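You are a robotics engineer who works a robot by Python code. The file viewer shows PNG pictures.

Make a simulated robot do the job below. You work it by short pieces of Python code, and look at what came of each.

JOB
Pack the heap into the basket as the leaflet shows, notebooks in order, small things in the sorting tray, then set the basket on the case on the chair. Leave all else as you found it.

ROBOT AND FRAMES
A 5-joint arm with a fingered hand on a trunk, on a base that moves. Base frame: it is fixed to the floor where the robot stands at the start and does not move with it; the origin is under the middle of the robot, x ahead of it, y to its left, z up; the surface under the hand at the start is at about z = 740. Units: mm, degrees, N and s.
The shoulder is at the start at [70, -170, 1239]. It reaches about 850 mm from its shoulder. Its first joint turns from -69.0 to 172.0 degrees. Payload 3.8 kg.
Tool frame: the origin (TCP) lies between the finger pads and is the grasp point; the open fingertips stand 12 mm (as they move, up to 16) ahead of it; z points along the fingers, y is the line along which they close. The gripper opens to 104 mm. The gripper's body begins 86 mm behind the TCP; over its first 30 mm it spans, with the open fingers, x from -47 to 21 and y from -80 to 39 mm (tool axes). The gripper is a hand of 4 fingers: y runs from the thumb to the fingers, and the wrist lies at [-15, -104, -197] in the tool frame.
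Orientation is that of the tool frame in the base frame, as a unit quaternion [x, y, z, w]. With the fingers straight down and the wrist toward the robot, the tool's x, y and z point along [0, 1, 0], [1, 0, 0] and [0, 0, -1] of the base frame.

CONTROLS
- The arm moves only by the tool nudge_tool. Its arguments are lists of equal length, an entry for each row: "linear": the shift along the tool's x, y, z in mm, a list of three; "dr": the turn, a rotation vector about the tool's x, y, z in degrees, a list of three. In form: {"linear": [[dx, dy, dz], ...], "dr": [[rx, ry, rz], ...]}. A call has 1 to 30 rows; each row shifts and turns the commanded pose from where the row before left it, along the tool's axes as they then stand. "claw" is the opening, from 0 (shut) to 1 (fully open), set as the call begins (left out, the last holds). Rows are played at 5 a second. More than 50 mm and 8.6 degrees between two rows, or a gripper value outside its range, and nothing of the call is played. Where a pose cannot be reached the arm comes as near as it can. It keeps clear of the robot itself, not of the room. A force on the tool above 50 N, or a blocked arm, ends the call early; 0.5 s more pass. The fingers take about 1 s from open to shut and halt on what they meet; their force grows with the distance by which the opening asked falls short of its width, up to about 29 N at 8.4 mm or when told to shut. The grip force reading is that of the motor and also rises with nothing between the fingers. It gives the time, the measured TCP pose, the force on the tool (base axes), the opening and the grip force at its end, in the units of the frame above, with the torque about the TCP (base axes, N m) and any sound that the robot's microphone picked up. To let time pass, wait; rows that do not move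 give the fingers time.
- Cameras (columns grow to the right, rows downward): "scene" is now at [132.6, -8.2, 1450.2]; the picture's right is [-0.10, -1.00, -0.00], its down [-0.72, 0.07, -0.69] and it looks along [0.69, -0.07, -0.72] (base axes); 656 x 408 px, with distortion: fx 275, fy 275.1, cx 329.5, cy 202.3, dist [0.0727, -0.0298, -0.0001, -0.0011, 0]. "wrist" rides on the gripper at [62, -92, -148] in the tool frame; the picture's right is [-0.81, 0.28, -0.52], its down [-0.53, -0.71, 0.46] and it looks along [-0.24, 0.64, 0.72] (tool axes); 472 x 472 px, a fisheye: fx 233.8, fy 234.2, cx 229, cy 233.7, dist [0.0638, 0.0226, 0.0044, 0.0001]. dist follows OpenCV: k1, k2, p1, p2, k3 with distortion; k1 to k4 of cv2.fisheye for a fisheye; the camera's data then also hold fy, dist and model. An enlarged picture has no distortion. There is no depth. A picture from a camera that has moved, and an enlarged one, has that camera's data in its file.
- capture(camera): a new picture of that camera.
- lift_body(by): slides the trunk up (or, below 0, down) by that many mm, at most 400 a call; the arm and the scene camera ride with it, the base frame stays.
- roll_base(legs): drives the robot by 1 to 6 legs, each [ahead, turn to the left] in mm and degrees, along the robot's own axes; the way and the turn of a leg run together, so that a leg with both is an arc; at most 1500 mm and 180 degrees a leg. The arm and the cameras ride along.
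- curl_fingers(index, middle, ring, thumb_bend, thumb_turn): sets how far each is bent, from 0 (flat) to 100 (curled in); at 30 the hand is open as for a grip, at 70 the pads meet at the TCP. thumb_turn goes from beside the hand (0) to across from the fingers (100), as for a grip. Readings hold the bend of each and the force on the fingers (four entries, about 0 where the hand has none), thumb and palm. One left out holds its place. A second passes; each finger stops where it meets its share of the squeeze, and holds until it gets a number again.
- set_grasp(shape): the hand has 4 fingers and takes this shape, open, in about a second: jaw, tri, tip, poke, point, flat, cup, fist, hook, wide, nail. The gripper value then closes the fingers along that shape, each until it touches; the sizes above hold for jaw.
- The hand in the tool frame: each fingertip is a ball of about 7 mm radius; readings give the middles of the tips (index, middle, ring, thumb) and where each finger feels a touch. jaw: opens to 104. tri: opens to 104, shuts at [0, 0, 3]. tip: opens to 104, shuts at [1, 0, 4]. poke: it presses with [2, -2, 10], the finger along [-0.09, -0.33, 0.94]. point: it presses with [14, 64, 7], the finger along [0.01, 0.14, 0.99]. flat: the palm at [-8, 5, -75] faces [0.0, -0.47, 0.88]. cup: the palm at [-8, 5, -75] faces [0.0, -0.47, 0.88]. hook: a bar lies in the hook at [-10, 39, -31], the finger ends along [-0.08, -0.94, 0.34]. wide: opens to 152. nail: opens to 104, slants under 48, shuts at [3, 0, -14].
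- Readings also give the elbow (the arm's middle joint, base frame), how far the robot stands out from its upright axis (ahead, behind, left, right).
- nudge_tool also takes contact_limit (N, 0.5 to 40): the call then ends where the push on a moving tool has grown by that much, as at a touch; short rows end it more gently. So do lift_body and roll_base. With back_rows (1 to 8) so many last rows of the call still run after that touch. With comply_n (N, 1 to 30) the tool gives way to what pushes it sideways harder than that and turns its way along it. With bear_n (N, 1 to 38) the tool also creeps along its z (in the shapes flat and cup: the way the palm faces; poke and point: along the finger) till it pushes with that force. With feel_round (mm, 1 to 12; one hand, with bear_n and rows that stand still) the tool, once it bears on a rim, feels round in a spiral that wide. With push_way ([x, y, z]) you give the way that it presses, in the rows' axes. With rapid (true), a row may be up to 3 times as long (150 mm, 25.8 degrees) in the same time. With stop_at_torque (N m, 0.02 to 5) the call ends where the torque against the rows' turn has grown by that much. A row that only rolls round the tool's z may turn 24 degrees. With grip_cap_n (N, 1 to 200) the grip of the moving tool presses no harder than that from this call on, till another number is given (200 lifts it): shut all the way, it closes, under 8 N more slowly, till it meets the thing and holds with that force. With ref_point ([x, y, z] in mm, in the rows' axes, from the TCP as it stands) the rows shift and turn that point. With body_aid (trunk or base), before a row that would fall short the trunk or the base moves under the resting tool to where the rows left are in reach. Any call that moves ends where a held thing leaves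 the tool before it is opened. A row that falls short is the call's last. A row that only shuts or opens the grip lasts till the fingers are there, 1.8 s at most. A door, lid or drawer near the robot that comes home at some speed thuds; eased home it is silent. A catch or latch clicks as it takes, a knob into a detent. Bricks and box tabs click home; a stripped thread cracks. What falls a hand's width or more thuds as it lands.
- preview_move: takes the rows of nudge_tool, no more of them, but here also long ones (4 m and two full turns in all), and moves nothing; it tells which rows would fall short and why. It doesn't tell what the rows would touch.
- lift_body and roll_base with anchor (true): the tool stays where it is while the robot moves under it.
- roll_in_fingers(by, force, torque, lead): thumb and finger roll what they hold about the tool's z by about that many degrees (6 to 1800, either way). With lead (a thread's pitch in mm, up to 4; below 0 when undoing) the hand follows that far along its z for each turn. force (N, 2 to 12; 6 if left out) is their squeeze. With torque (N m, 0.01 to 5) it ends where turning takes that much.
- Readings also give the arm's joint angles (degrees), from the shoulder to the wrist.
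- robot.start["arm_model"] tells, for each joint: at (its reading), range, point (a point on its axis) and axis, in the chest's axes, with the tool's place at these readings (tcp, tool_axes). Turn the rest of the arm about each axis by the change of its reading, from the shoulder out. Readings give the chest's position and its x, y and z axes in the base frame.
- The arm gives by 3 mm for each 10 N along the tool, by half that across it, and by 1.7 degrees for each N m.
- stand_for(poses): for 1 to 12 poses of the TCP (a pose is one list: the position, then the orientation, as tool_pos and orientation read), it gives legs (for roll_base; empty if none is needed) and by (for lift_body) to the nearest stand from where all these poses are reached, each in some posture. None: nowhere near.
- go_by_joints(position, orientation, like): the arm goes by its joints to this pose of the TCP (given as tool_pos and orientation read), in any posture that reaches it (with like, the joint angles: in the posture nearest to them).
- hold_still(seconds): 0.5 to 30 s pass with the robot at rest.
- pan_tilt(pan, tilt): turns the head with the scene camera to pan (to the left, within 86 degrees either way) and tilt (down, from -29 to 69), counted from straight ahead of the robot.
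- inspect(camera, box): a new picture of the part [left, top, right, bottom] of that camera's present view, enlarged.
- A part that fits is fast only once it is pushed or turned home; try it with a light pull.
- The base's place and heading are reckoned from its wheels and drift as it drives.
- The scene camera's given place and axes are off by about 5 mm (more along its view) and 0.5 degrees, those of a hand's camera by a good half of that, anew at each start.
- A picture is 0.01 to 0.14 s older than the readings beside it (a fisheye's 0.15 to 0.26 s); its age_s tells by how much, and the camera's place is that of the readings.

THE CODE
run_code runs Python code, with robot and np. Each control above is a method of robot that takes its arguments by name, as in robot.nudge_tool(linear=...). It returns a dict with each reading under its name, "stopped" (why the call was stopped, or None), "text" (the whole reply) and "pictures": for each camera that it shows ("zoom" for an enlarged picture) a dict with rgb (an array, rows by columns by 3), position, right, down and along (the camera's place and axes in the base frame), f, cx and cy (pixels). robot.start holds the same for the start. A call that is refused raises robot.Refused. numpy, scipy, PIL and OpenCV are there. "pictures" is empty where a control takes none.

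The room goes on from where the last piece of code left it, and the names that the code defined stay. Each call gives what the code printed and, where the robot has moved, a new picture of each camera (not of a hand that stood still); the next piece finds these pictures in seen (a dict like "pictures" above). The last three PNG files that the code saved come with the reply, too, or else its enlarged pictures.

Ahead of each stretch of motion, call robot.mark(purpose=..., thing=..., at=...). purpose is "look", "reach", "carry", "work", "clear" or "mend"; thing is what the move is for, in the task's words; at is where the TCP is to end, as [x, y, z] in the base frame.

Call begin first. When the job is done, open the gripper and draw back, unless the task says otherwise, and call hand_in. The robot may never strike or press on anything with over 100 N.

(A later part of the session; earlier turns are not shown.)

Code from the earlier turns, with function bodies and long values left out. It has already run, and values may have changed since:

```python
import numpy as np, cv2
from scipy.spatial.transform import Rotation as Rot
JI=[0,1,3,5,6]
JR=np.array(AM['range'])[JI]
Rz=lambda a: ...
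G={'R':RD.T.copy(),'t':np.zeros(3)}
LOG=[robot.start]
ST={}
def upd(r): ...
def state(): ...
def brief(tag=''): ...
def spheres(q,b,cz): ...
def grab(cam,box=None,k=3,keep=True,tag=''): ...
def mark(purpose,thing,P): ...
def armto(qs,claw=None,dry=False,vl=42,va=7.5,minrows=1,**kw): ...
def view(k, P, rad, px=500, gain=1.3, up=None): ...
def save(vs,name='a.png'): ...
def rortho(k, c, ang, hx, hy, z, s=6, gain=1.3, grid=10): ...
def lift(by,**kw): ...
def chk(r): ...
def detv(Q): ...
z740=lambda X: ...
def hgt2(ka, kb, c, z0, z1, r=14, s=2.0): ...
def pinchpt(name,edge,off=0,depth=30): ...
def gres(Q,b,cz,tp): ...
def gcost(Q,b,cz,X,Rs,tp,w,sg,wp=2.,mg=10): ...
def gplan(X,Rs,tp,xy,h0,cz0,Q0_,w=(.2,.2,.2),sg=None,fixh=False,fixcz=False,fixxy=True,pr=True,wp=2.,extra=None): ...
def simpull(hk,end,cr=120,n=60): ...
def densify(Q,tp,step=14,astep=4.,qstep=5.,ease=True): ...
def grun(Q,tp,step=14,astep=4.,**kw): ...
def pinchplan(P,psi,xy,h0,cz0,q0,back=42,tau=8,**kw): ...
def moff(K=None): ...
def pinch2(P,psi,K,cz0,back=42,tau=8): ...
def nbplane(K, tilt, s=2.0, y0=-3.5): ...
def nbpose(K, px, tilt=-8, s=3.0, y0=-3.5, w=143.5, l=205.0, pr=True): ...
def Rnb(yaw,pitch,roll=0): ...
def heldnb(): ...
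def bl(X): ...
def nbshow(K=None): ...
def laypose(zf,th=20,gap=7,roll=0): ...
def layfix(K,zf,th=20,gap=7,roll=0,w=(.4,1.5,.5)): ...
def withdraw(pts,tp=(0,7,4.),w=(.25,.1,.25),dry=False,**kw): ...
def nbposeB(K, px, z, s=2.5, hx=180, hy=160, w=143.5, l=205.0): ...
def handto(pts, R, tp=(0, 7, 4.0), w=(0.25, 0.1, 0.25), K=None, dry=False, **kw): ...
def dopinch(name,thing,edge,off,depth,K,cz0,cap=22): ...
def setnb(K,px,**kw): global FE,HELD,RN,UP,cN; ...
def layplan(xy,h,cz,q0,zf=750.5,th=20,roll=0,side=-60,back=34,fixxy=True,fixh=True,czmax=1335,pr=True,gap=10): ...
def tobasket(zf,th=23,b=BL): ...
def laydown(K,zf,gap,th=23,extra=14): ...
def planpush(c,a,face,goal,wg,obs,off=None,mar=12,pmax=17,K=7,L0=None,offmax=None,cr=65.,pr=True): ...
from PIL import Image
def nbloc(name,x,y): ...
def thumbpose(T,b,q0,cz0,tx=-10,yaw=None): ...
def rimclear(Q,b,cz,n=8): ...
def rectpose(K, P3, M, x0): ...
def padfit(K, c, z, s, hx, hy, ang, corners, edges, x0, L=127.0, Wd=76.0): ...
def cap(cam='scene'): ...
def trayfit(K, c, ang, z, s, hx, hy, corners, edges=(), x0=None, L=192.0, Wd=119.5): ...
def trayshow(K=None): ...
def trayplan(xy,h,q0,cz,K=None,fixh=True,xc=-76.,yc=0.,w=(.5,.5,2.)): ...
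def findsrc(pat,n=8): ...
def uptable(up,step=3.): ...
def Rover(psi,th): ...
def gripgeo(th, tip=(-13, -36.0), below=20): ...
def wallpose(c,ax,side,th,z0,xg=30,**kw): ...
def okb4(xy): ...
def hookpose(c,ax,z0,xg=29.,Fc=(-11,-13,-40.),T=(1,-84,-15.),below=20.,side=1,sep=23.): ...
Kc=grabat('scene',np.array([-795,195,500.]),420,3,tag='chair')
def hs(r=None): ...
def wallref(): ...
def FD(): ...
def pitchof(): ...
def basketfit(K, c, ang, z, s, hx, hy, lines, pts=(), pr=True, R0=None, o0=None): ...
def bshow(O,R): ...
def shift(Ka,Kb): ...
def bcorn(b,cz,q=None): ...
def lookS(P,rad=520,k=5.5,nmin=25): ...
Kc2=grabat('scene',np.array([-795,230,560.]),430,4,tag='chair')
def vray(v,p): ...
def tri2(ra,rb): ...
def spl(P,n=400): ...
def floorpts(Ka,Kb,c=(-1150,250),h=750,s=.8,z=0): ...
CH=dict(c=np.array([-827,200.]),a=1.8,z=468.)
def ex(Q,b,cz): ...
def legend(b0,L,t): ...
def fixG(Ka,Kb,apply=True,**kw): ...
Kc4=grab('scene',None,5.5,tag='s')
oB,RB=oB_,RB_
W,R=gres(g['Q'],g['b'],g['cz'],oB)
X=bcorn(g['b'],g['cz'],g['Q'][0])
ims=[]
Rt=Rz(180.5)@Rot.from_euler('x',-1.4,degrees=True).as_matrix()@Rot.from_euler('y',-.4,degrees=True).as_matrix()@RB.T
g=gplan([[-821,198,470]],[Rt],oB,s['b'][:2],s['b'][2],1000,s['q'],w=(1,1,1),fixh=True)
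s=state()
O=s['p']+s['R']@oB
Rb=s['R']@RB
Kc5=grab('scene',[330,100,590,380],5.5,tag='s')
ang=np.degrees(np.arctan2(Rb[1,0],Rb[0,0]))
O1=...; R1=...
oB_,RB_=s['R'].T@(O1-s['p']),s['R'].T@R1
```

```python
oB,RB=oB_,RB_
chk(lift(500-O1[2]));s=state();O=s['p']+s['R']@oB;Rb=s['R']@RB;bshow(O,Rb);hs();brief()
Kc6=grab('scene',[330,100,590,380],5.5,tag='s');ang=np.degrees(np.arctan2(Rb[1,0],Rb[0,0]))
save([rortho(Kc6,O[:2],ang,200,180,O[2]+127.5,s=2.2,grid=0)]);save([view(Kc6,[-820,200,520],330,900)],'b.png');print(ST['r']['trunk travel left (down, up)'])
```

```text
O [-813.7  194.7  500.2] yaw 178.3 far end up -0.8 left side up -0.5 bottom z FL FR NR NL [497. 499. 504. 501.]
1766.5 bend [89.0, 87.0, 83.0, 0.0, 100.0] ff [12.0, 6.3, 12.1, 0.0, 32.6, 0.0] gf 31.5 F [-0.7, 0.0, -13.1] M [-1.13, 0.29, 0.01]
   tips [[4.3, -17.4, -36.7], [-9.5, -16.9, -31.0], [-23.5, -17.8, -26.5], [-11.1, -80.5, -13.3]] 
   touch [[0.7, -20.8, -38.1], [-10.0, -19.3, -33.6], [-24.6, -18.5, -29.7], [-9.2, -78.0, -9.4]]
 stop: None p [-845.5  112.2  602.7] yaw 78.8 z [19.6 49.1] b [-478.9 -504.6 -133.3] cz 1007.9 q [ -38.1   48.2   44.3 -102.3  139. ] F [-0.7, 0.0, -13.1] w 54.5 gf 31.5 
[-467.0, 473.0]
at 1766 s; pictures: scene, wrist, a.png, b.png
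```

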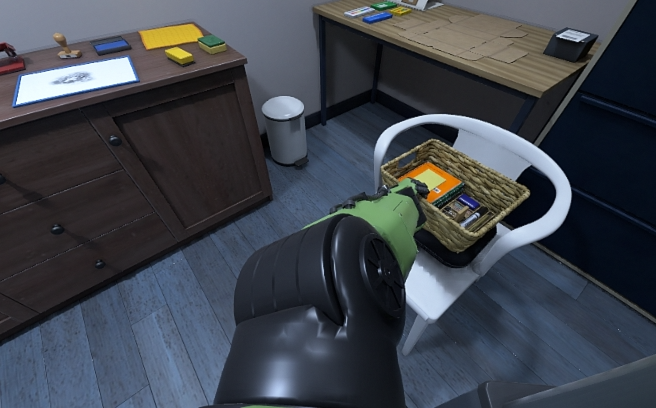

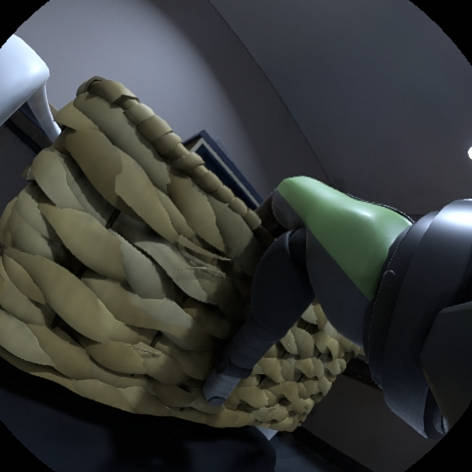

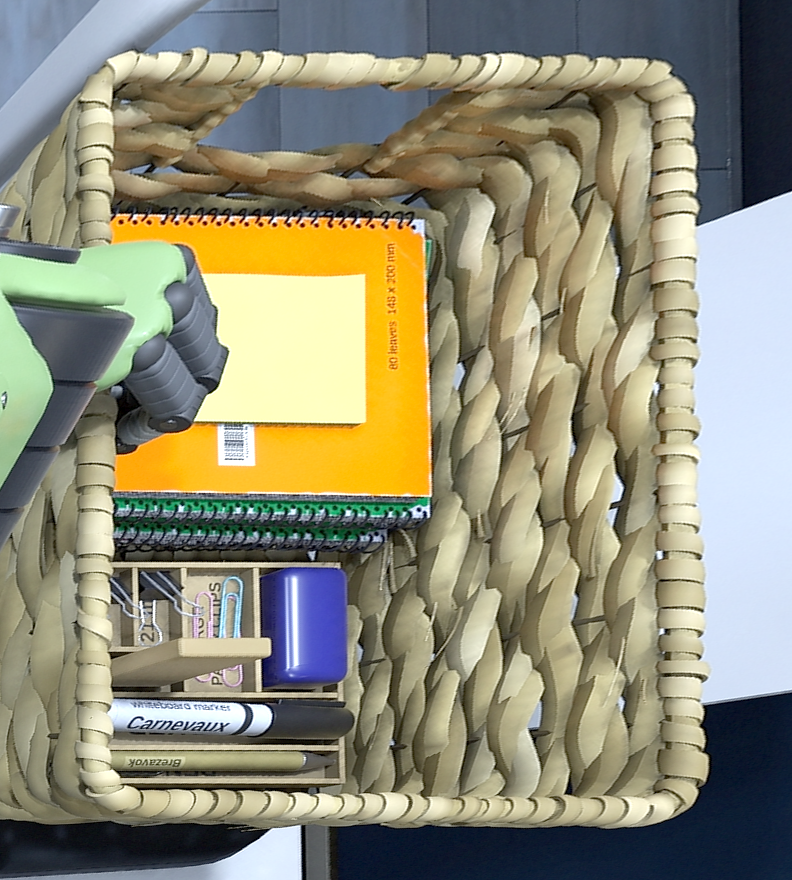

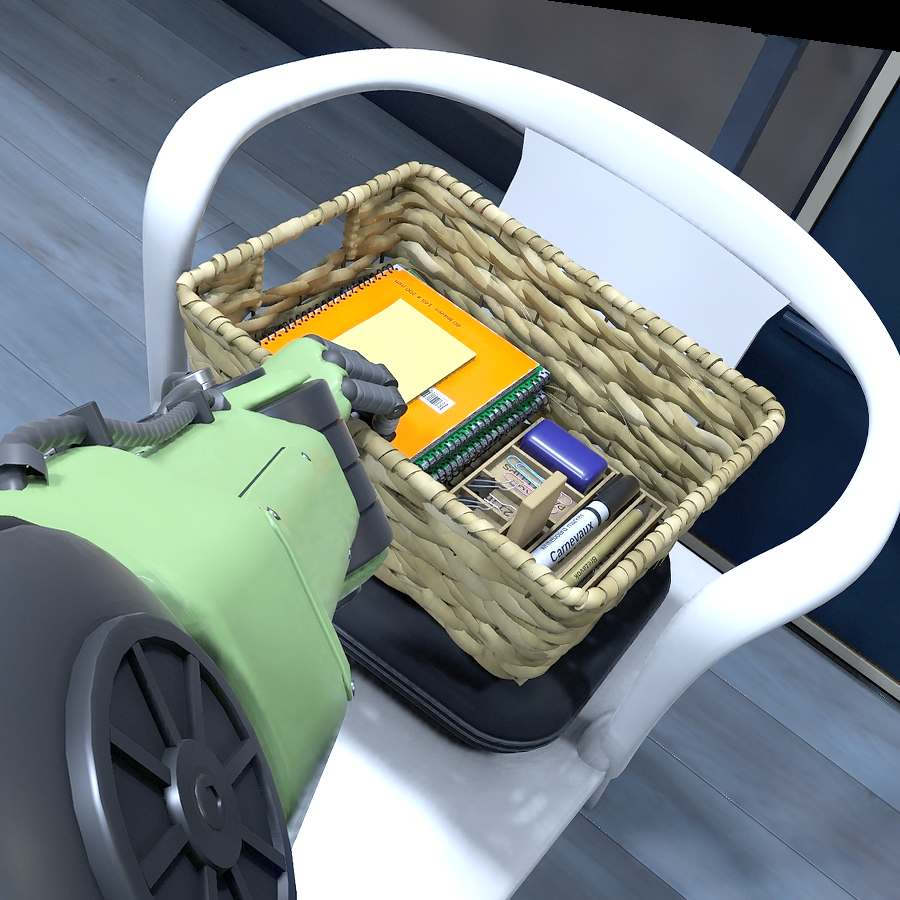

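```python
O1,R1=basketfit(Kc6,O[:2],ang,O[2]+127.5,2.2,200,180,dict(F=[(160,66),(400,70),(640,74)],R=[(673,130),(677,450),(685,750)],N=[(150,803),(400,808),(620,810)],L=[(96,120),(95,450),(93,750)]),
 pts=[((150,-101.3,55.5),(425,220)),((6.4,-100.3,56.5),(430,497)),((120,-66,58),(366,274)),((43,-66,58),(365,423))],R0=Rb,o0=O)
oB_,RB_=s['R'].T@(O1-s['p']),s['R'].T@R1;print(oB_, np.degrees(Rot.from_matrix(RB.T@RB_).as_rotvec()));oB,RB=oB_,RB_
fixG(Kc4,Kc6,apply=False,c=(-950,150),h=900)
Rt=Rz(181.8)@Rot.from_euler('x',-1.0,degrees=True).as_matrix()@RB.T
for fz in(0,1):
    g=gplan([[-824,200,486]],[Rt],oB,s['b'][:2],s['b'][2],s['cz'],s['q'],w=(1,1,1),fixh=True,fixcz=fz);W,R=gres(g['Q'],g['b'],g['cz'],oB);bshow(W[0],R[0]@RB)
save([rortho(k,CH['c'],91.8,250,300,445,s=1.4,grid=50,gain=1.8) for k in(Kc4,Kc6)],'b.png')
```

```text
rms 0.58
O [-810.8  194.9  497.9] yaw 177.3 far end up -1.0 left side up -0.5 bottom z FL FR NR NL [494. 496. 501. 500.]
[  2.9 -61.9 123.2] [ 0.1  0.1 -0.9]
n 213 x [-0.1  0.1  0. ] med 0.7 inl 201 span [-1745.   -15.] [-215.  945.]
c0.0 b [-478.9 -504.6 -133.3] cz988 q0 [ -43.   49.   51. -103.  143.] q1 [ -43.   49.   51. -103.  143.] err 0.0 rot0 [0. 0. 0.] rot1 [0. 0. 0.] max [0. 0. 0.] det 35..35 s8/11
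O [-824.  200.  486.] yaw -178.2 far end up 0.0 left side up -1.0 bottom z FL FR NR NL [484. 488. 488. 484.]
c3.6 b [-478.9 -504.6 -133.3] cz1008 q0 [-41.  48.  48. -99. 143.] q1 [-41.  48.  48. -99. 143.] err 0.1 rot0 [3. 0. 0.] rot1 [3. 0. 0.] max [3. 0. 0.] det 34..34 s8/11
O [-824.   200.   486.1] yaw -178.4 far end up 1.2 left side up 1.4 bottom z FL FR NR NL [492. 487. 480. 486.]
at 1766 s; pictures: b.png
```

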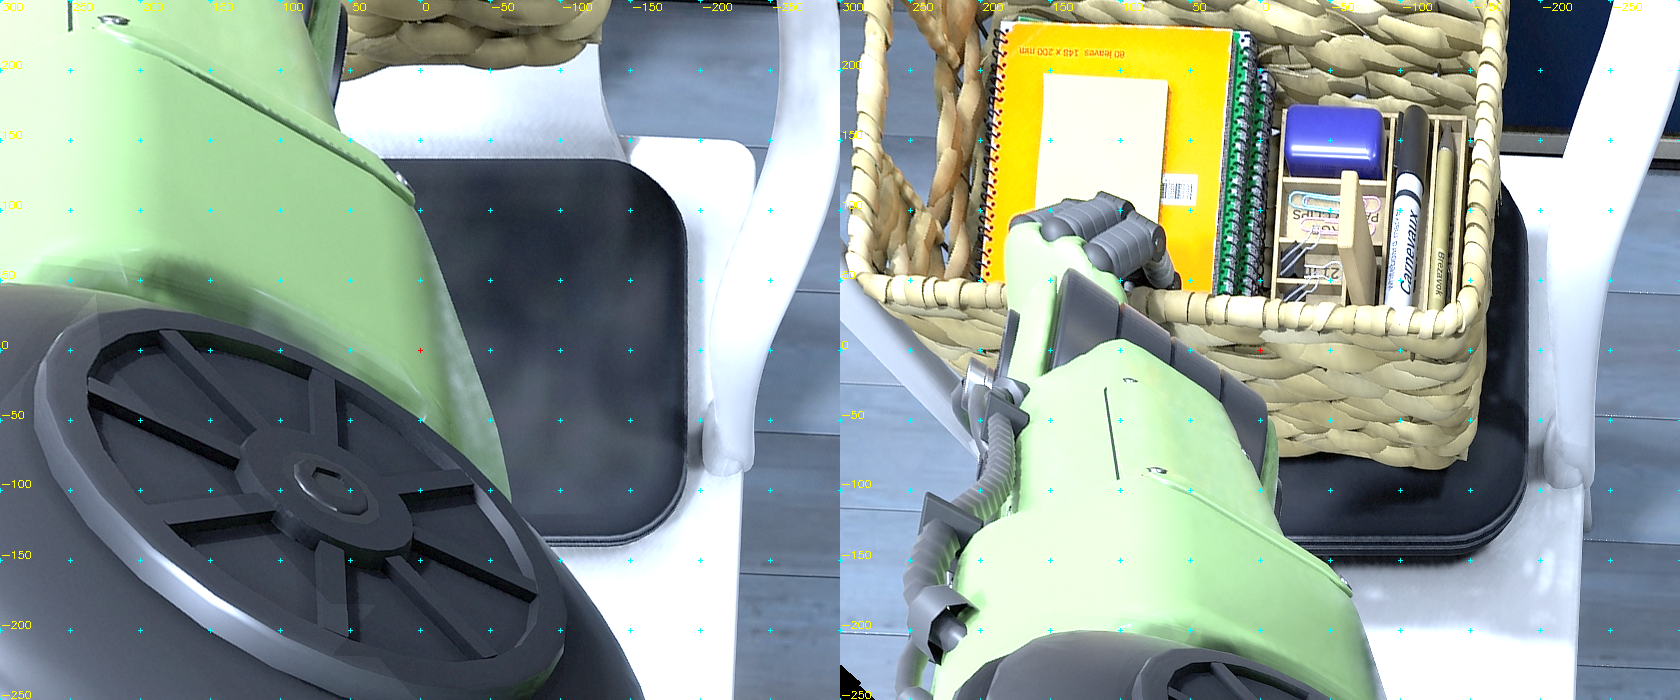

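```python
Rt=Rz(182.2)@Rot.from_euler('x',-0.8,degrees=True).as_matrix()@Rot.from_euler('y',-.3,degrees=True).as_matrix()@RB.T
g=gplan([[-826,200,486]],[Rt],oB,s['b'][:2],s['b'][2],s['cz'],s['q'],w=(1,1,1),fixh=True)
mark('carry','basket',np.array([-826,200,468])-Rt@oB)
chk(armto(g['Q'],vl=10,va=1.5));s=state();O=s['p']+s['R']@oB;bshow(O,s['R']@RB)
r=lift(455-O[2],contact_limit=3.5);s=state();O=s['p']+s['R']@oB;Rb=s['R']@RB;bshow(O,Rb);hs();brief()
Kc7=grab('scene',[330,100,590,380],5.5,tag='s');ang=np.degrees(np.arctan2(Rb[1,0],Rb[0,0]))
save([rortho(Kc7,O[:2],ang,200,180,O[2]+127.5,s=2.2,grid=0)]);save([view(Kc7,[-820,200,520],330,900)],'b.png')
```

```text
c0.0 b [-478.9 -504.6 -133.3] cz990 q0 [ -43.   49.   51. -103.  143.] q1 [ -43.   49.   51. -103.  143.] err 0.0 rot0 [0. 0. 0.] rot1 [0. 0. 0.] max [0. 0. 0.] det 35..35 s8/11
rows 5 z 604..609 tilt max 67 clear (657, 'cab', 12)
O [-822.6  199.1  503.2] yaw -177.7 far end up 0.0 left side up -0.8 bottom z FL FR NR NL [502. 505. 505. 501.]
O [-827.   198.9  464.9] yaw -177.5 far end up 0.3 left side up -0.2 bottom z FL FR NR NL [465. 466. 464. 463.]
1771.1 bend [90.0, 87.0, 84.0, 0.0, 100.0] ff [11.0, 5.2, 10.0, 0.0, 26.0, 0.1] gf 26.3 F [8.5, -8.9, 27.7] M [-2.69, 0.85, 0.37]
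   tips [[2.9, -15.3, -37.0], [-10.7, -16.9, -31.5], [-23.6, -17.1, -27.8], [-13.1, -78.9, -13.4]] 
   touch [[-0.3, -20.7, -37.9], [-11.0, -20.0, -35.1], [-25.2, -19.4, -30.7], [-12.0, -77.1, -9.2]]
 stop: the force on the tool changed by as much as was asked; the commanded pose is now the measured one p [-851.7  113.9  570.7] yaw 81.1 z [14.6 50.5] b [-474.4 -509.1 -133.3] cz 966.2 q [ -43.    49.2   50.1 -101.4  142.3] F [8.5, -8.9, 27.7] w 55.2 gf 26.3
at 1771 s; pictures: scene, wrist, a.png, b.png
```

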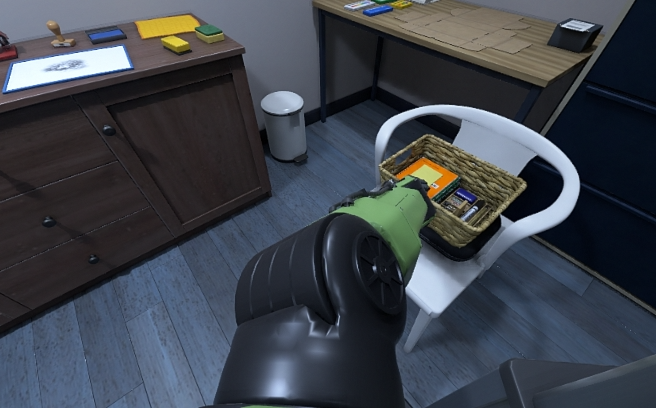

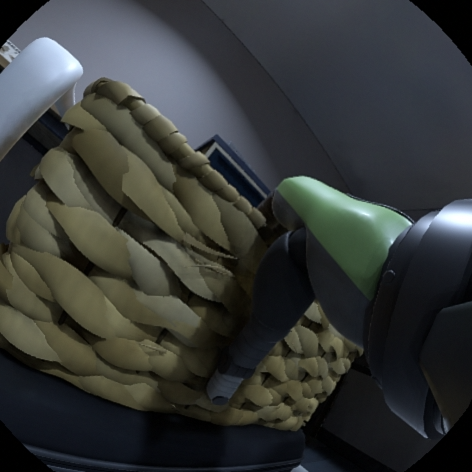

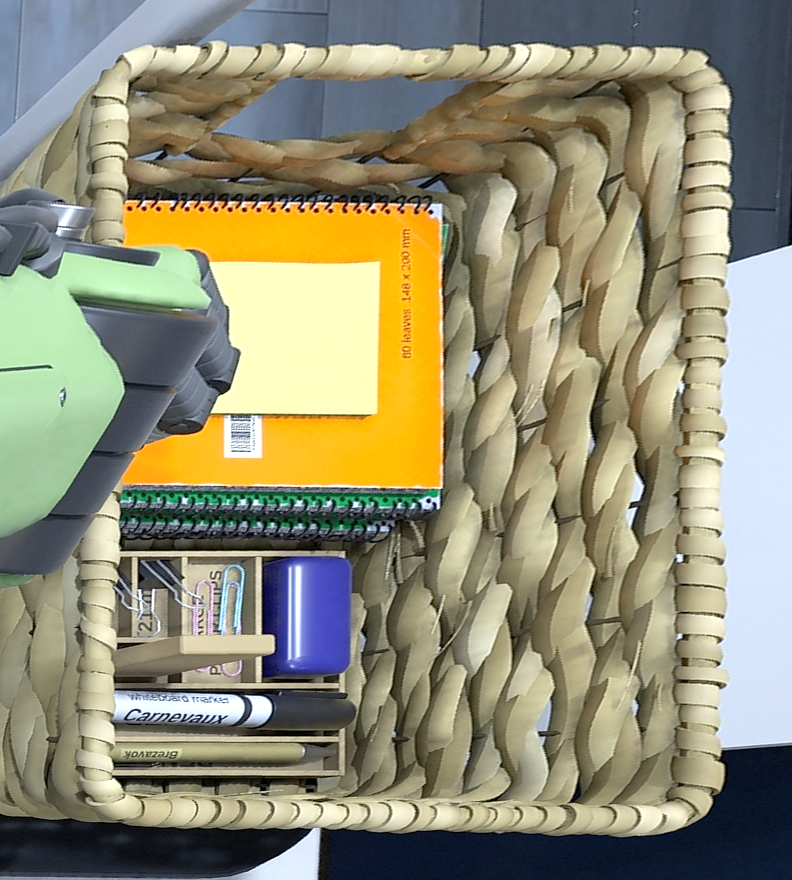

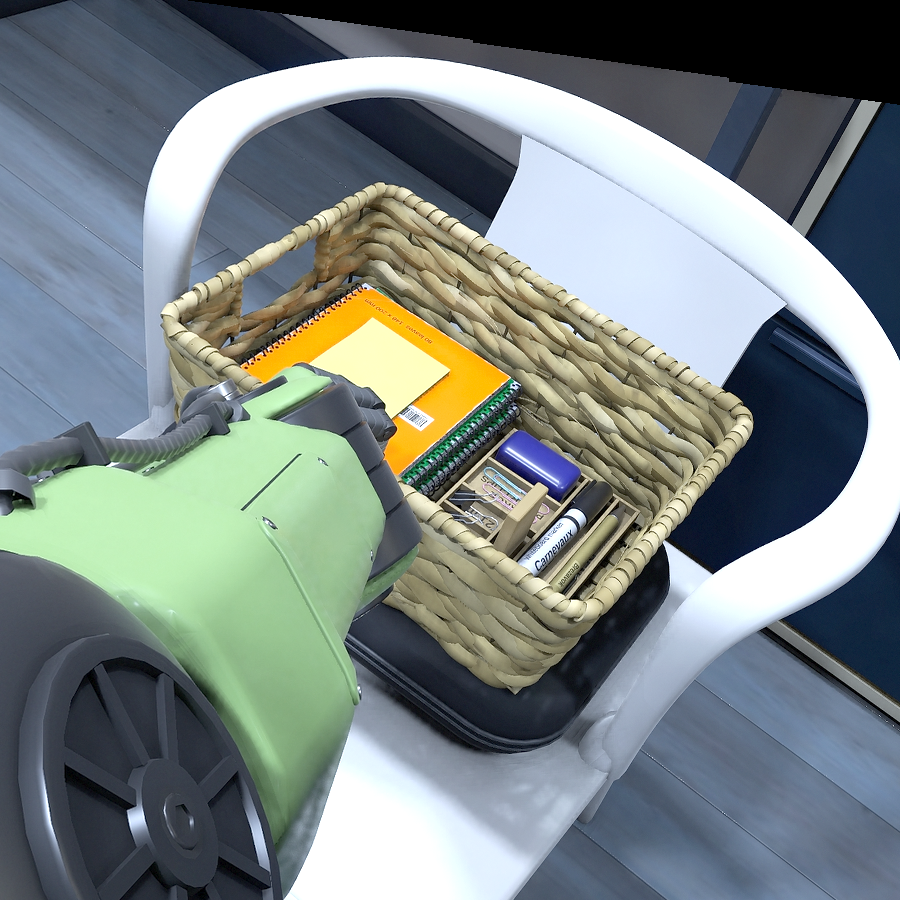

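```python
O1,R1=basketfit(Kc7,O[:2],ang,O[2]+127.5,2.2,200,180,dict(F=[(160,58),(400,62),(660,63)],R=[(708,130),(702,450),(699,750)],N=[(150,810),(400,816),(640,820)],L=[(110,120),(99,560),(96,750)]),
 pts=[((150,-101.3,55.5),(442,204)),((6.4,-100.3,56.5),(441,489)),((120,-66,58),(381,262)),((43,-66,58),(377,415))],R0=Rb,o0=O)
print(FD()[0],G['R']@np.array(ST['r']['moment']))
fixG(Kc4,Kc7,apply=False,c=(-950,150),h=900)
save([rortho(k,CH['c'],91.8,250,300,445,s=1.4,grid=50,gain=1.8) for k in(Kc6,Kc7)],'b.png')
Kw=grab('wrist',[0,250,400,472],3,tag='w');save([view(Kw,[-840,80,470],150,900,gain=2.2,up=[0,0,1])],'c.png')
```

```text
rms 0.62
O [-822.2  198.1  470.7] yaw -178.6 far end up 0.1 left side up -1.1 bottom z FL FR NR NL [469. 473. 473. 468.]
[10.9 -5.7 27.7] [-2.8 -0.   0.4]
n 189 x [-0.2  0.1  0. ] med 0.4 inl 176 span [-1745.  -135.] [-245.  915.]
at 1771 s; pictures: b.png, c.png
```

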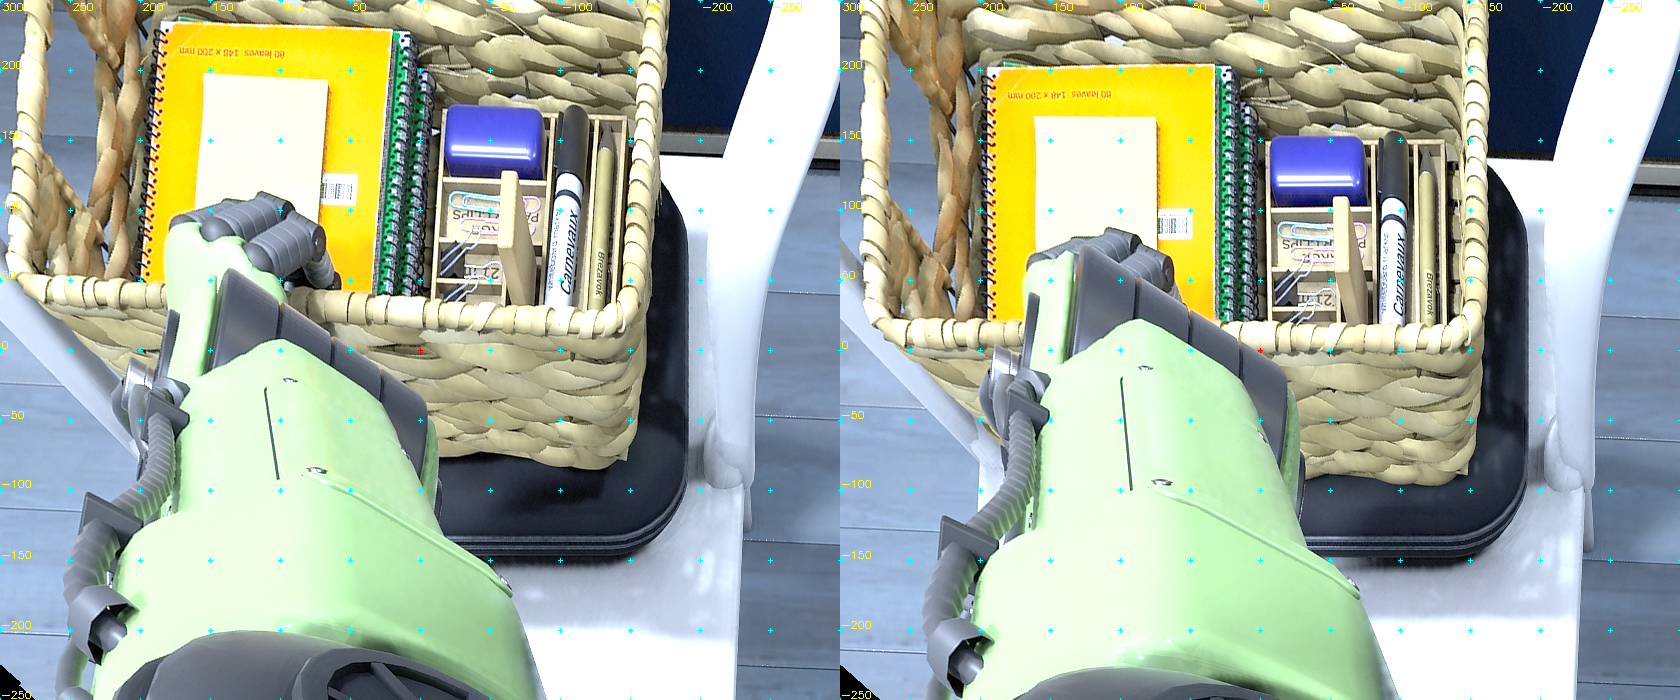

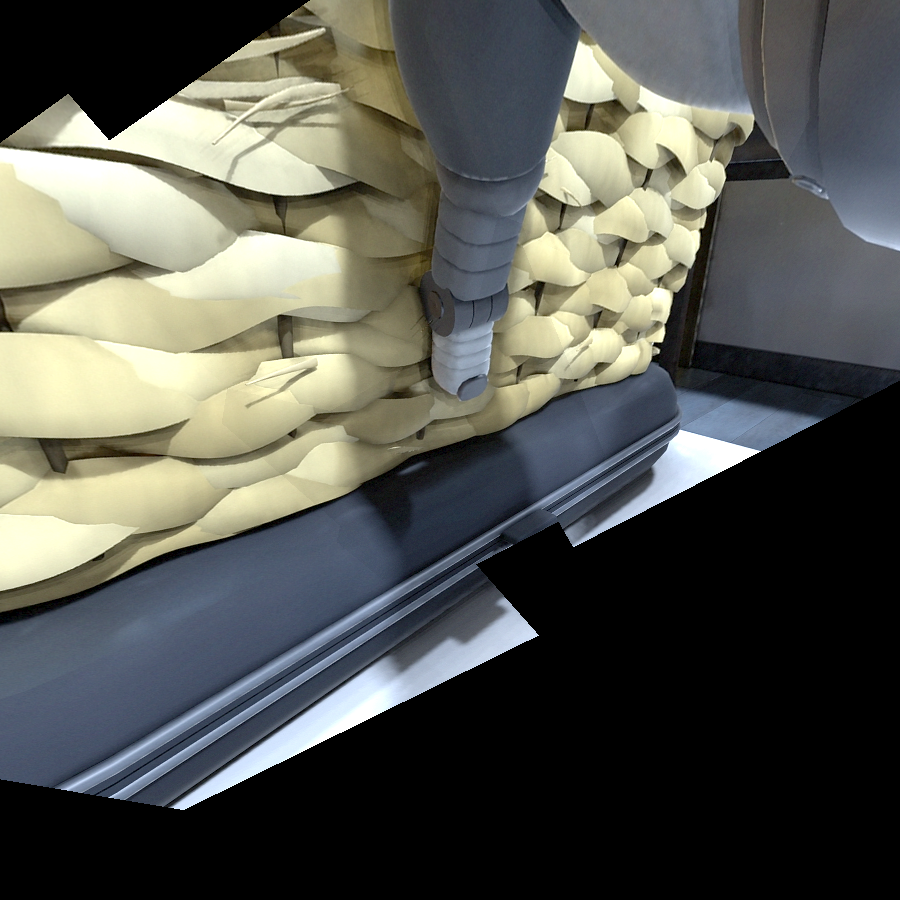

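```python
mark('clear','basket',state()['p']+[0,0,5])
chk(lift(5));hs();print(FD()[0],state()['p'])
if ST['r']['force'][2]>-7:
    upd(robot.curl_fingers(index=25,middle=25,ring=25,thumb_bend=0));hs();brief()
Kc8=grab('scene',[330,100,590,380],5.5,tag='s');save([view(Kc8,[-820,200,520],330,900)],'b.png')
```

```text
1772.1 bend [89.0, 87.0, 84.0, 0.0, 100.0] ff [10.5, 5.5, 11.0, 0.0, 28.4, 0.0] gf 27.7 F [2.0, 0.1, -8.3] M [-1.22, 0.28, 0.1]
   tips [[3.7, -17.0, -37.6], [-9.2, -16.3, -32.0], [-23.6, -17.1, -27.8], [-12.8, -80.8, -13.1]] 
   touch [[1.5, -21.5, -37.7], [-11.5, -19.5, -34.8], [-24.6, -18.6, -30.3], [-11.4, -78.2, -8.7]]
[ 1.9  0.7 -8.3] [-851.1  113.4  572. ]
at 1772 s; pictures: scene, wrist, b.png
```

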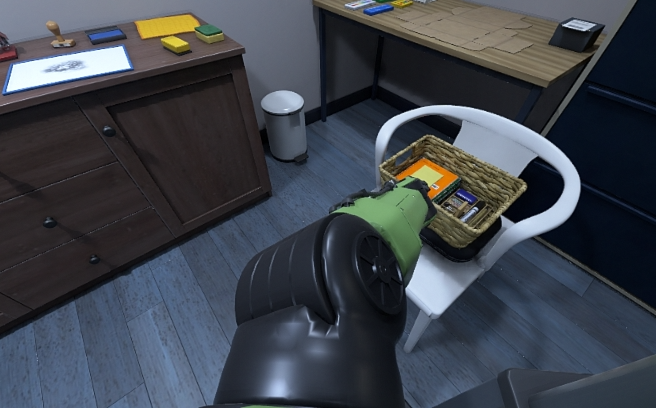

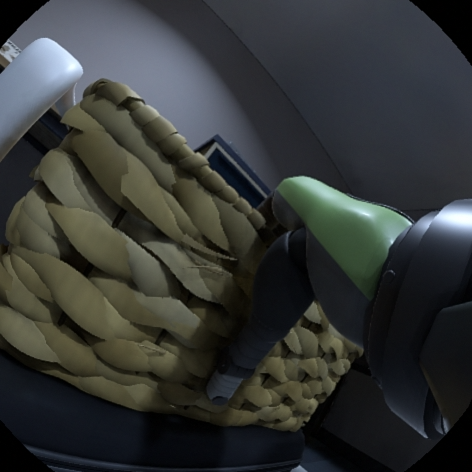

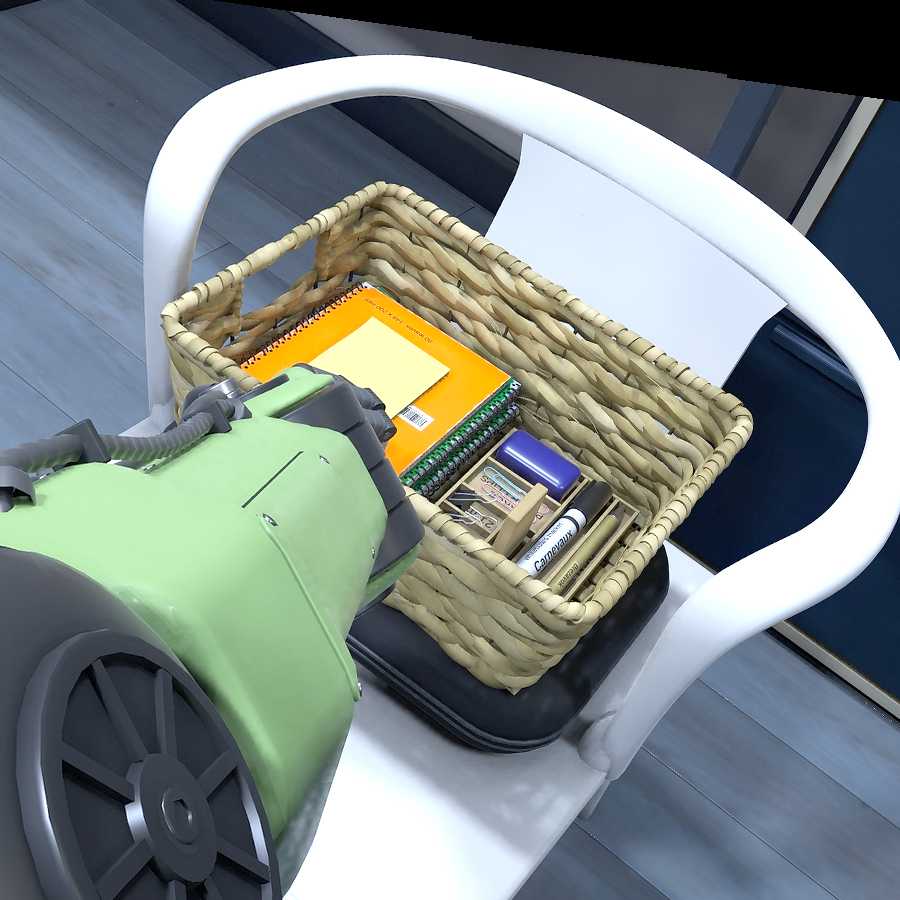

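```python
upd(robot.curl_fingers(index=25,middle=25,ring=25,thumb_bend=0));hs();brief()
Kc9=grab('scene',[330,100,590,380],5.5,tag='s');save([view(Kc9,[-820,200,520],330,900)],'b.png')
```

```text
1773.4 bend [70.0, 58.0, 55.0, 11.0, 100.0] ff [0.0, 0.1, 0.0, 0.1, 0.0, 0.1] gf 0.0 F [-0.8, 0.7, 0.0] M [-0.02, 0.02, 0.01]
   tips [[5.2, 16.5, -3.9], [-10.3, 23.3, 2.4], [-26.8, 28.0, 0.2], [-26.8, -68.8, -8.7]] 
   touch None
 stop: None p [-849.6  111.3  580.9] yaw 81.0 z [15.  50.7] b [-477.8 -507.8 -133.3] cz 980.0 q [ -43.3   48.8   51.  -103.   142.8] F [-0.8, 0.7, 0.0] w 77.1 gf 0.0
at 1773 s; pictures: scene, wrist, b.png
```

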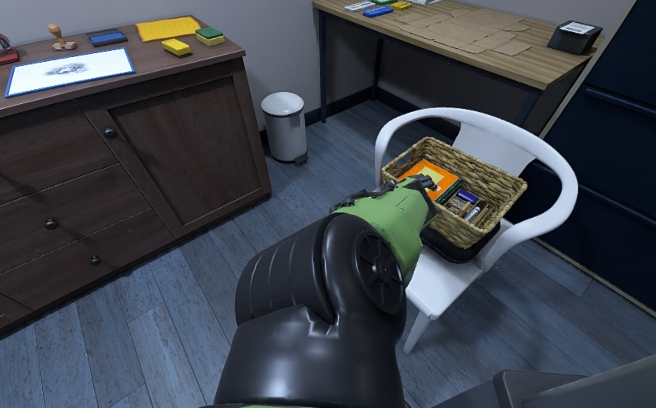

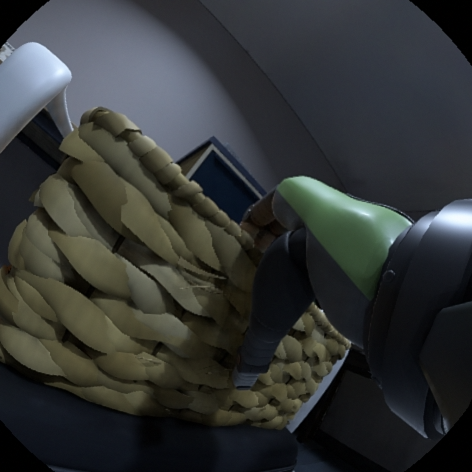

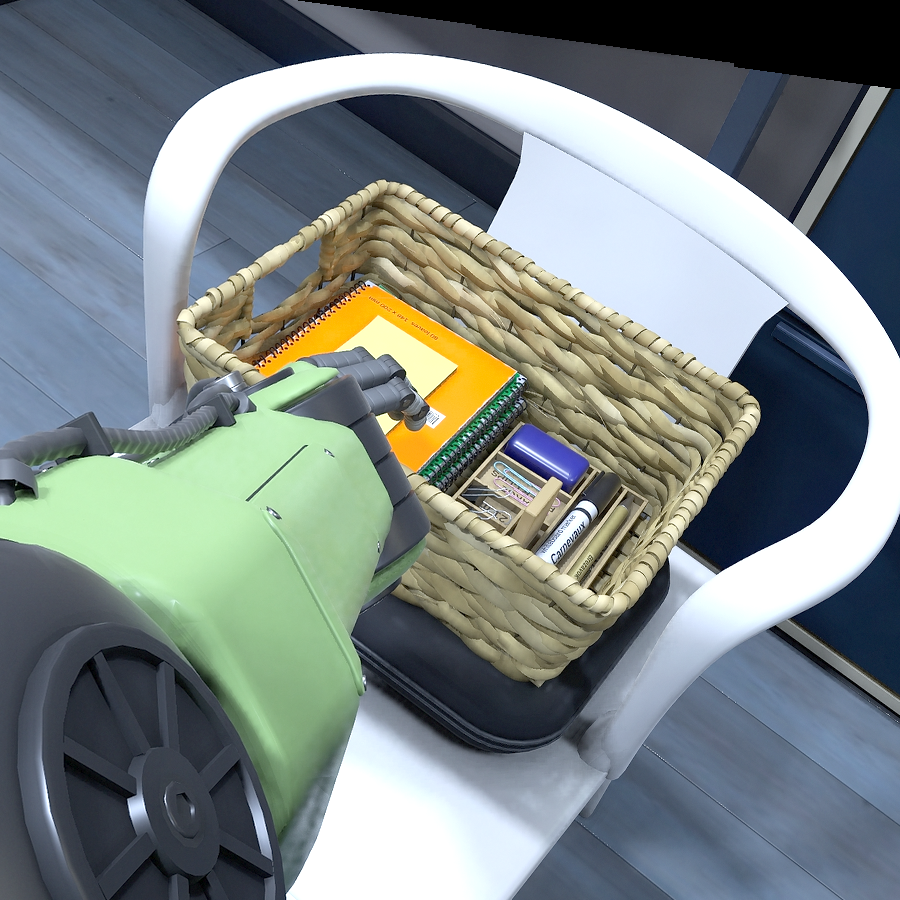

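```python
Oc=np.array([-820,205,470.7]);Kc9=grab('scene',[330,100,590,380],5.5,tag='s')
save([rortho(Kc9,Oc[:2],181.8,210,180,Oc[2]+127.5,s=2.2,grid=0)]);save([rortho(k,CH['c'],91.8,250,300,465,s=1.4,grid=50,gain=1.8) for k in(Kc8,Kc9)],'b.png')
Image.fromarray(cap('wrist')['rgb']).resize((944,944)).save('c.png')
```

```text
at 1773 s; pictures: a.png, b.png, c.png
```

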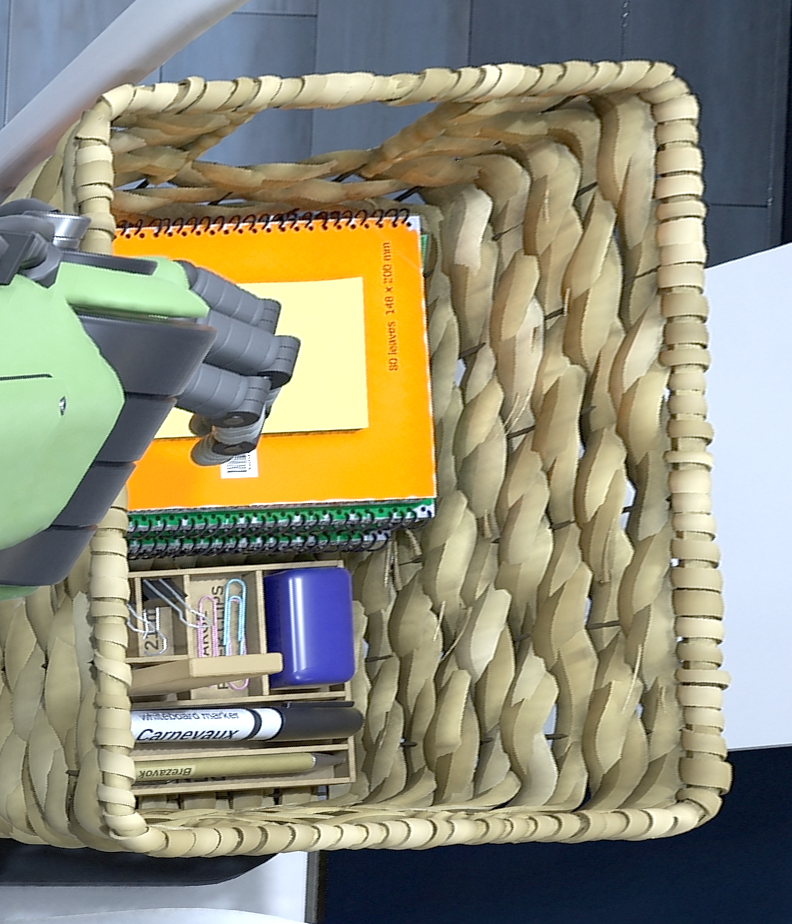

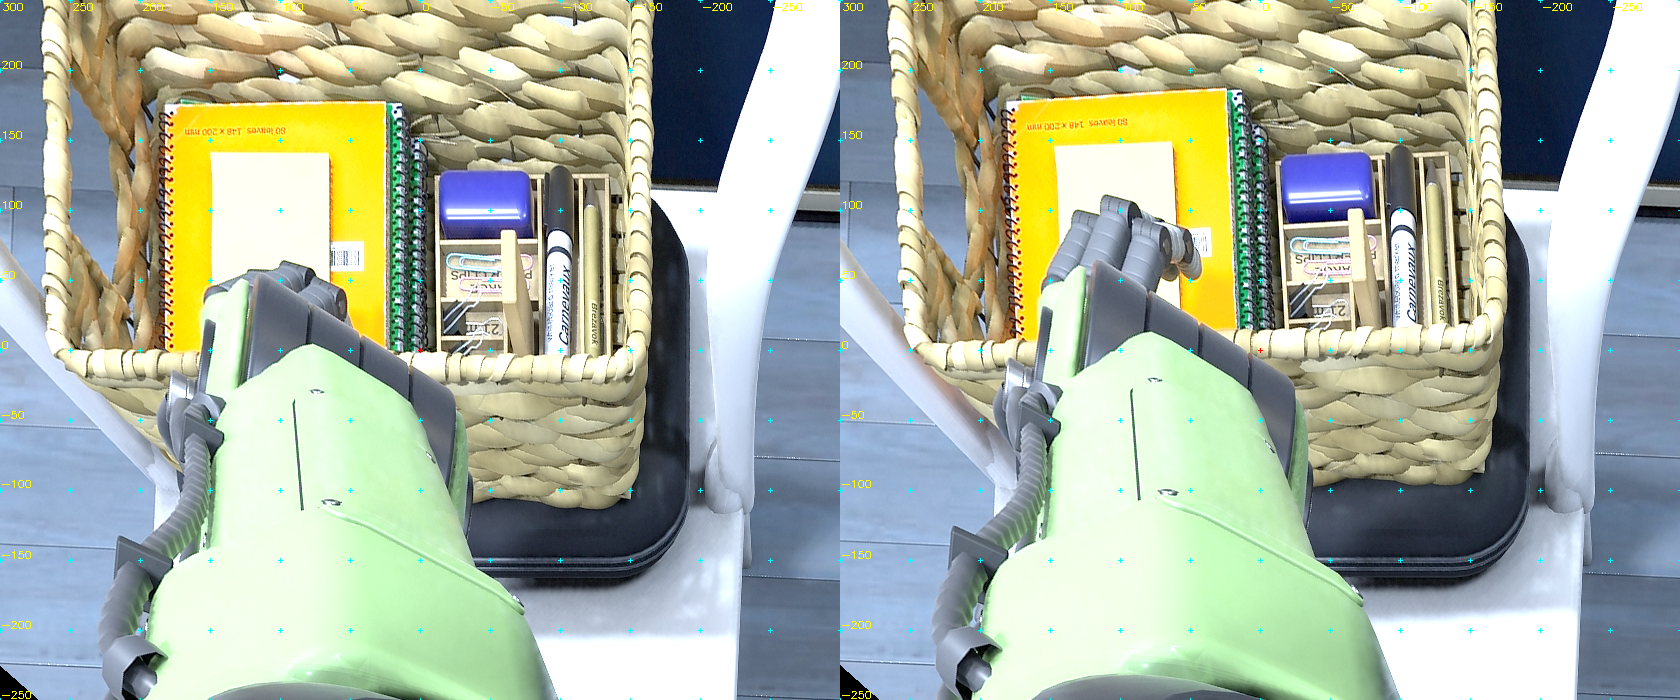

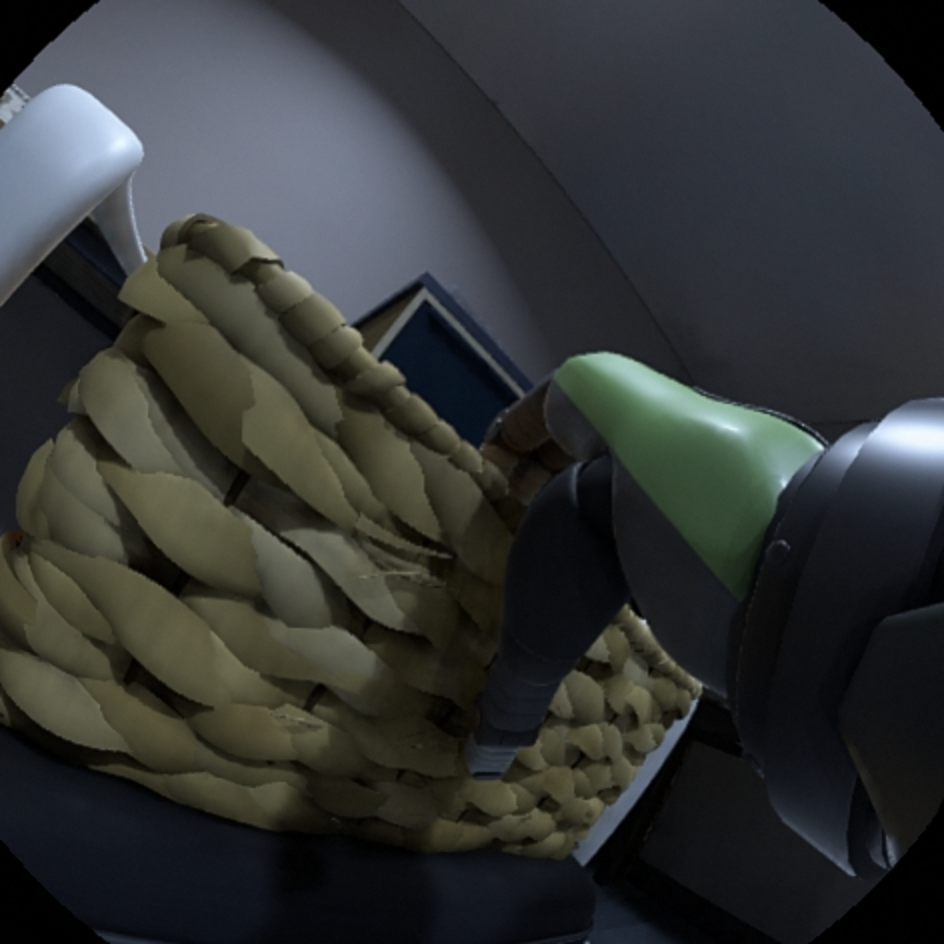

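```python
O1,R1=basketfit(Kc9,Oc[:2],181.8,Oc[2]+127.5,2.2,210,180,dict(F=[(160,97),(400,87),(640,77)],R=[(680,130),(690,450),(705,770)],N=[(170,842),(400,832),(640,824)],L=[(95,160),(108,560),(117,780)]),
 pts=[((150,-101.3,55.5),(421,216)),((6.4,-100.3,56.5),(436,497)),((120,-66,58),(362,277)),((43,-66,58),(368,429))])
print('rel case',Rz(-1.8)[:2,:2]@(O1[:2]-CH['c']))
s=state();T=np.array(ST['r']['fingertips']);print(np.round((s['p']+T@s['R'].T-O1)@R1));print(s['R'])
print(np.round((s['p']+np.array([[6,59,3],[-28,60,0],[0,-60,2],[-3,-80,-11]])@s['R'].T-O1)@R1))
```

```text
rms 0.52
O [-818.8  210.4  469.1] yaw -175.9 far end up 0.3 left side up -0.6 bottom z FL FR NR NL [469. 471. 470. 467.]
rel case [ 8.5 10.1]
[[ 43.  91. 129.]
 [ 26.  88. 134.]
 [ 11.  93. 140.]
 [ 22. 139.  54.]]
[[-1.   0.1  0.3]
 [ 0.3  0.4  0.9]
 [-0.   0.9 -0.4]]
[[ 38.  68. 165.]
 [  7.  82. 169.]
 [ 43. 117.  57.]
 [ 46. 137.  44.]]
at 1773 s; pictures: none, as the robot has not moved
```

```python
s=state();P0=s['p'];X=[P0+np.array(d) for d in([0,0,0],[-5,-22,22],[-11,-45,45],[-28,-100,85],[-50,-160,115])]
g=gplan(X,[s['R']]*5,[0,0,0],s['b'][:2],s['b'][2],s['cz'],s['q'],w=(.3,.3,.3),fixh=True,fixcz=True);print(np.round(g['Q']),np.round(g['e']))
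for q in g['Q']:
    p,R=gres(q[None],g['b'],g['cz'],[0,0,0]);print(np.round((p[0]+T@R[0].T-O1)@R1)[[0,3]].tolist(),np.round(spheres(q,g['b'],g['cz'])[[3,7,10]]).tolist())
armto(g['Q'][1:],dry=True,vl=22,va=4)
```

```text
c161.6 b [-477.8 -507.8 -133.3] cz980 q0 [ -44.   49.   51. -103.  143.] q1 [ -59.   63.   98. -142.  140.] err 0.2 rot0 [ 0.  0. -0.] rot1 [-13.  10. -10.] max [13. 10. 10.] det 34..38 s8/11
[[ -44.   49.   51. -103.  143.]
 [ -48.   51.   61. -111.  144.]
 [ -54.   53.   72. -118.  145.]
 [ -59.   58.   86. -131.  144.]
 [ -59.   63.   98. -142.  140.]] [[  0.   0.  -0.]
 [ -3.   2.  -1.]
 [ -6.   5.  -4.]
 [-11.   8.  -7.]
 [-13.  10. -10.]]
[[43.0, 91.0, 129.0], [22.0, 139.0, 55.0]] [[-744.0, -171.0, 798.0, 62.0], [-892.0, -108.0, 562.0, 52.0], [-953.0, -39.0, 551.0, 24.0]]
[[51.0, 113.0, 151.0], [25.0, 156.0, 75.0]] [[-743.0, -160.0, 814.0, 62.0], [-889.0, -129.0, 571.0, 52.0], [-952.0, -62.0, 561.0, 24.0]]
[[59.0, 136.0, 174.0], [28.0, 175.0, 98.0]] [[-744.0, -149.0, 837.0, 62.0], [-877.0, -153.0, 584.0, 52.0], [-945.0, -91.0, 575.0, 24.0]]
[[81.0, 191.0, 214.0], [43.0, 221.0, 137.0]] [[-762.0, -144.0, 862.0, 62.0], [-876.0, -205.0, 608.0, 52.0], [-948.0, -147.0, 600.0, 24.0]]
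[[108.0, 250.0, 245.0], [66.0, 276.0, 168.0]] [[-788.0, -149.0, 876.0, 62.0], [-884.0, -263.0, 633.0, 52.0], [-959.0, -209.0, 624.0, 24.0]]
rows 11 z 581..696 tilt max 79 clear (661, 'cab', 12)
would fall short: row 4, 5, 6, 7, 8, 9, 10, 11 (row 4: joint 4 at its end (1 is at the shoulder); short by 20.0 mm and 3.0 degrees; no clear posture reaches the last pose from here; with body_aid the robot looks for a place from which the rows are in reach)
fingertips at the last pose, as now bent (base frame): [[-878.0, 248.0, 712.0], [-861.0, 251.0, 720.0], [-848.0, 243.0, 727.0], [-843.0, 214.0
at 1773 s; pictures: scene, wrist
```

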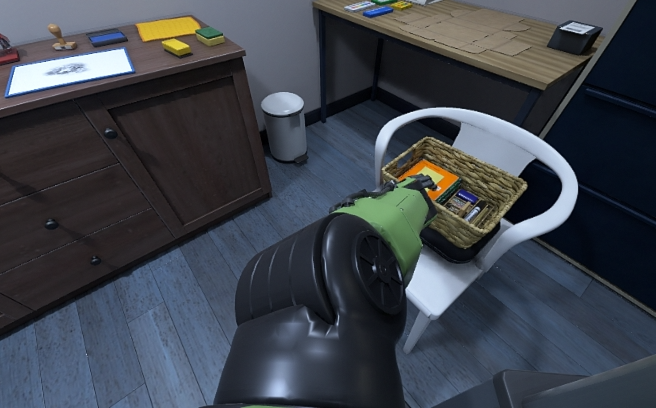

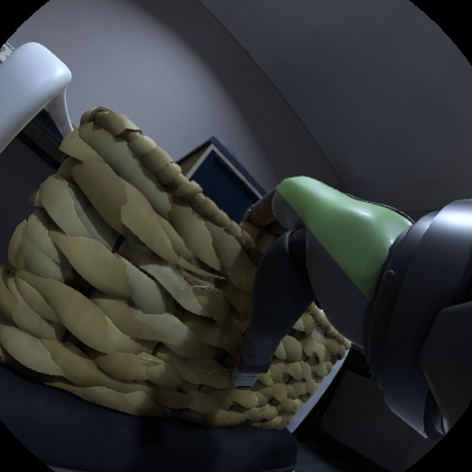

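```python
print(JR,JI,ST['r']['joint angles']);print([ (j['range'],j['at']) for j in robot.start['arm_model']['joints']] if 'joints' in robot.start['arm_model'] else robot.start['arm_model'])
X=[P0+np.array(d) for d in([0,0,0],[-6,-20,22],[-14,-40,48])]
for w in(.3,):
    g=gplan(X,[s['R']]*3,[0,0,0],s['b'][:2],s['b'][2],s['cz'],s['q'],w=(w,w,w),fixh=True,fixcz=True);print(np.round(g['Q']));armto(g['Q'][1:],dry=True,vl=18,va=4)
```

```text
[[ -66.  170.]
 [ -23.  147.]
 [   2.  144.]
 [-115.  115.]
 [-172.  172.]] [0, 1, 3, 5, 6] [-43.3, 48.8, 0.0, 51.0, 0.0, -103.0, 142.8]
{'at': [-53.04, 132.48, 0.0, 113.39, 0.0, -23.42, 132.46], 'range': [[-66.0, 170.0], [-23.0, 147.0], [0.0, 0.0], [2.0, 144.0], [0.0, 0.0], [-115.0, 115.0], [-172.0, 172.0]], 'point': [[69.9, -100.1, 0.1], [69.9, -169.3, 0.1], [124.9, -244.4, 41.5], [271.0, -419.7, 114.4], [323.4, -413.2, 34.9], [388.5, -356.8, -137.6], [421.5, -356.8, -181.5]], 'axis': [[0.0, -1.0, 0.0002], [-0.6014, 0.0002, 0.799], [0.0, 0.0, 0.0], [0.5893, 0.6754, 0.4434], [0.0, 0.0, 0.0], [0.5893, 0.6754, 0.4434], [0.6016, -0.0005, -0.7988]], 'slides': [False, False, False, False, False, False, False], 'tcp': [492.8, -341.9, -334.9], 'tool_axes': [[-0.0001, 1.0, -0.0007], [1.0, 0.0001, -0.0003], [-0.0003, -0.0007, -1.0]]}
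c15.0 b [-477.8 -507.8 -133.3] cz980 q0 [ -44.   49.   51. -103.  143.] q1 [ -53.   53.   69. -117.  144.] err 0.1 rot0 [ 0.  0. -0.] rot1 [-7.  4. -4.] max [7. 4. 4.] det 35..38 s8/11
[[ -44.   49.   51. -103.  143.]
 [ -48.   51.   60. -111.  143.]
 [ -53.   53.   69. -117.  144.]]
rows 5 z 581..629 tilt max 74 clear (661, 'cab', 12)
would fall short: row 5 (row 5: joint 4 at its end (1 is at the shoulder); short by 10.0 mm and 1.0 degrees; no clear posture reaches the last pose from here; it does with the base 100.0 mm ahead and 0.0 to the left; with body_aid the robot looks for a place from which the rows are in reach)
fingertips at the last pose, as now bent (base frame): [[-804.0, 353.0, 646.0], [-786.0, 353.0, 652.0], [-7
at 1773 s; pictures: scene, wrist
```

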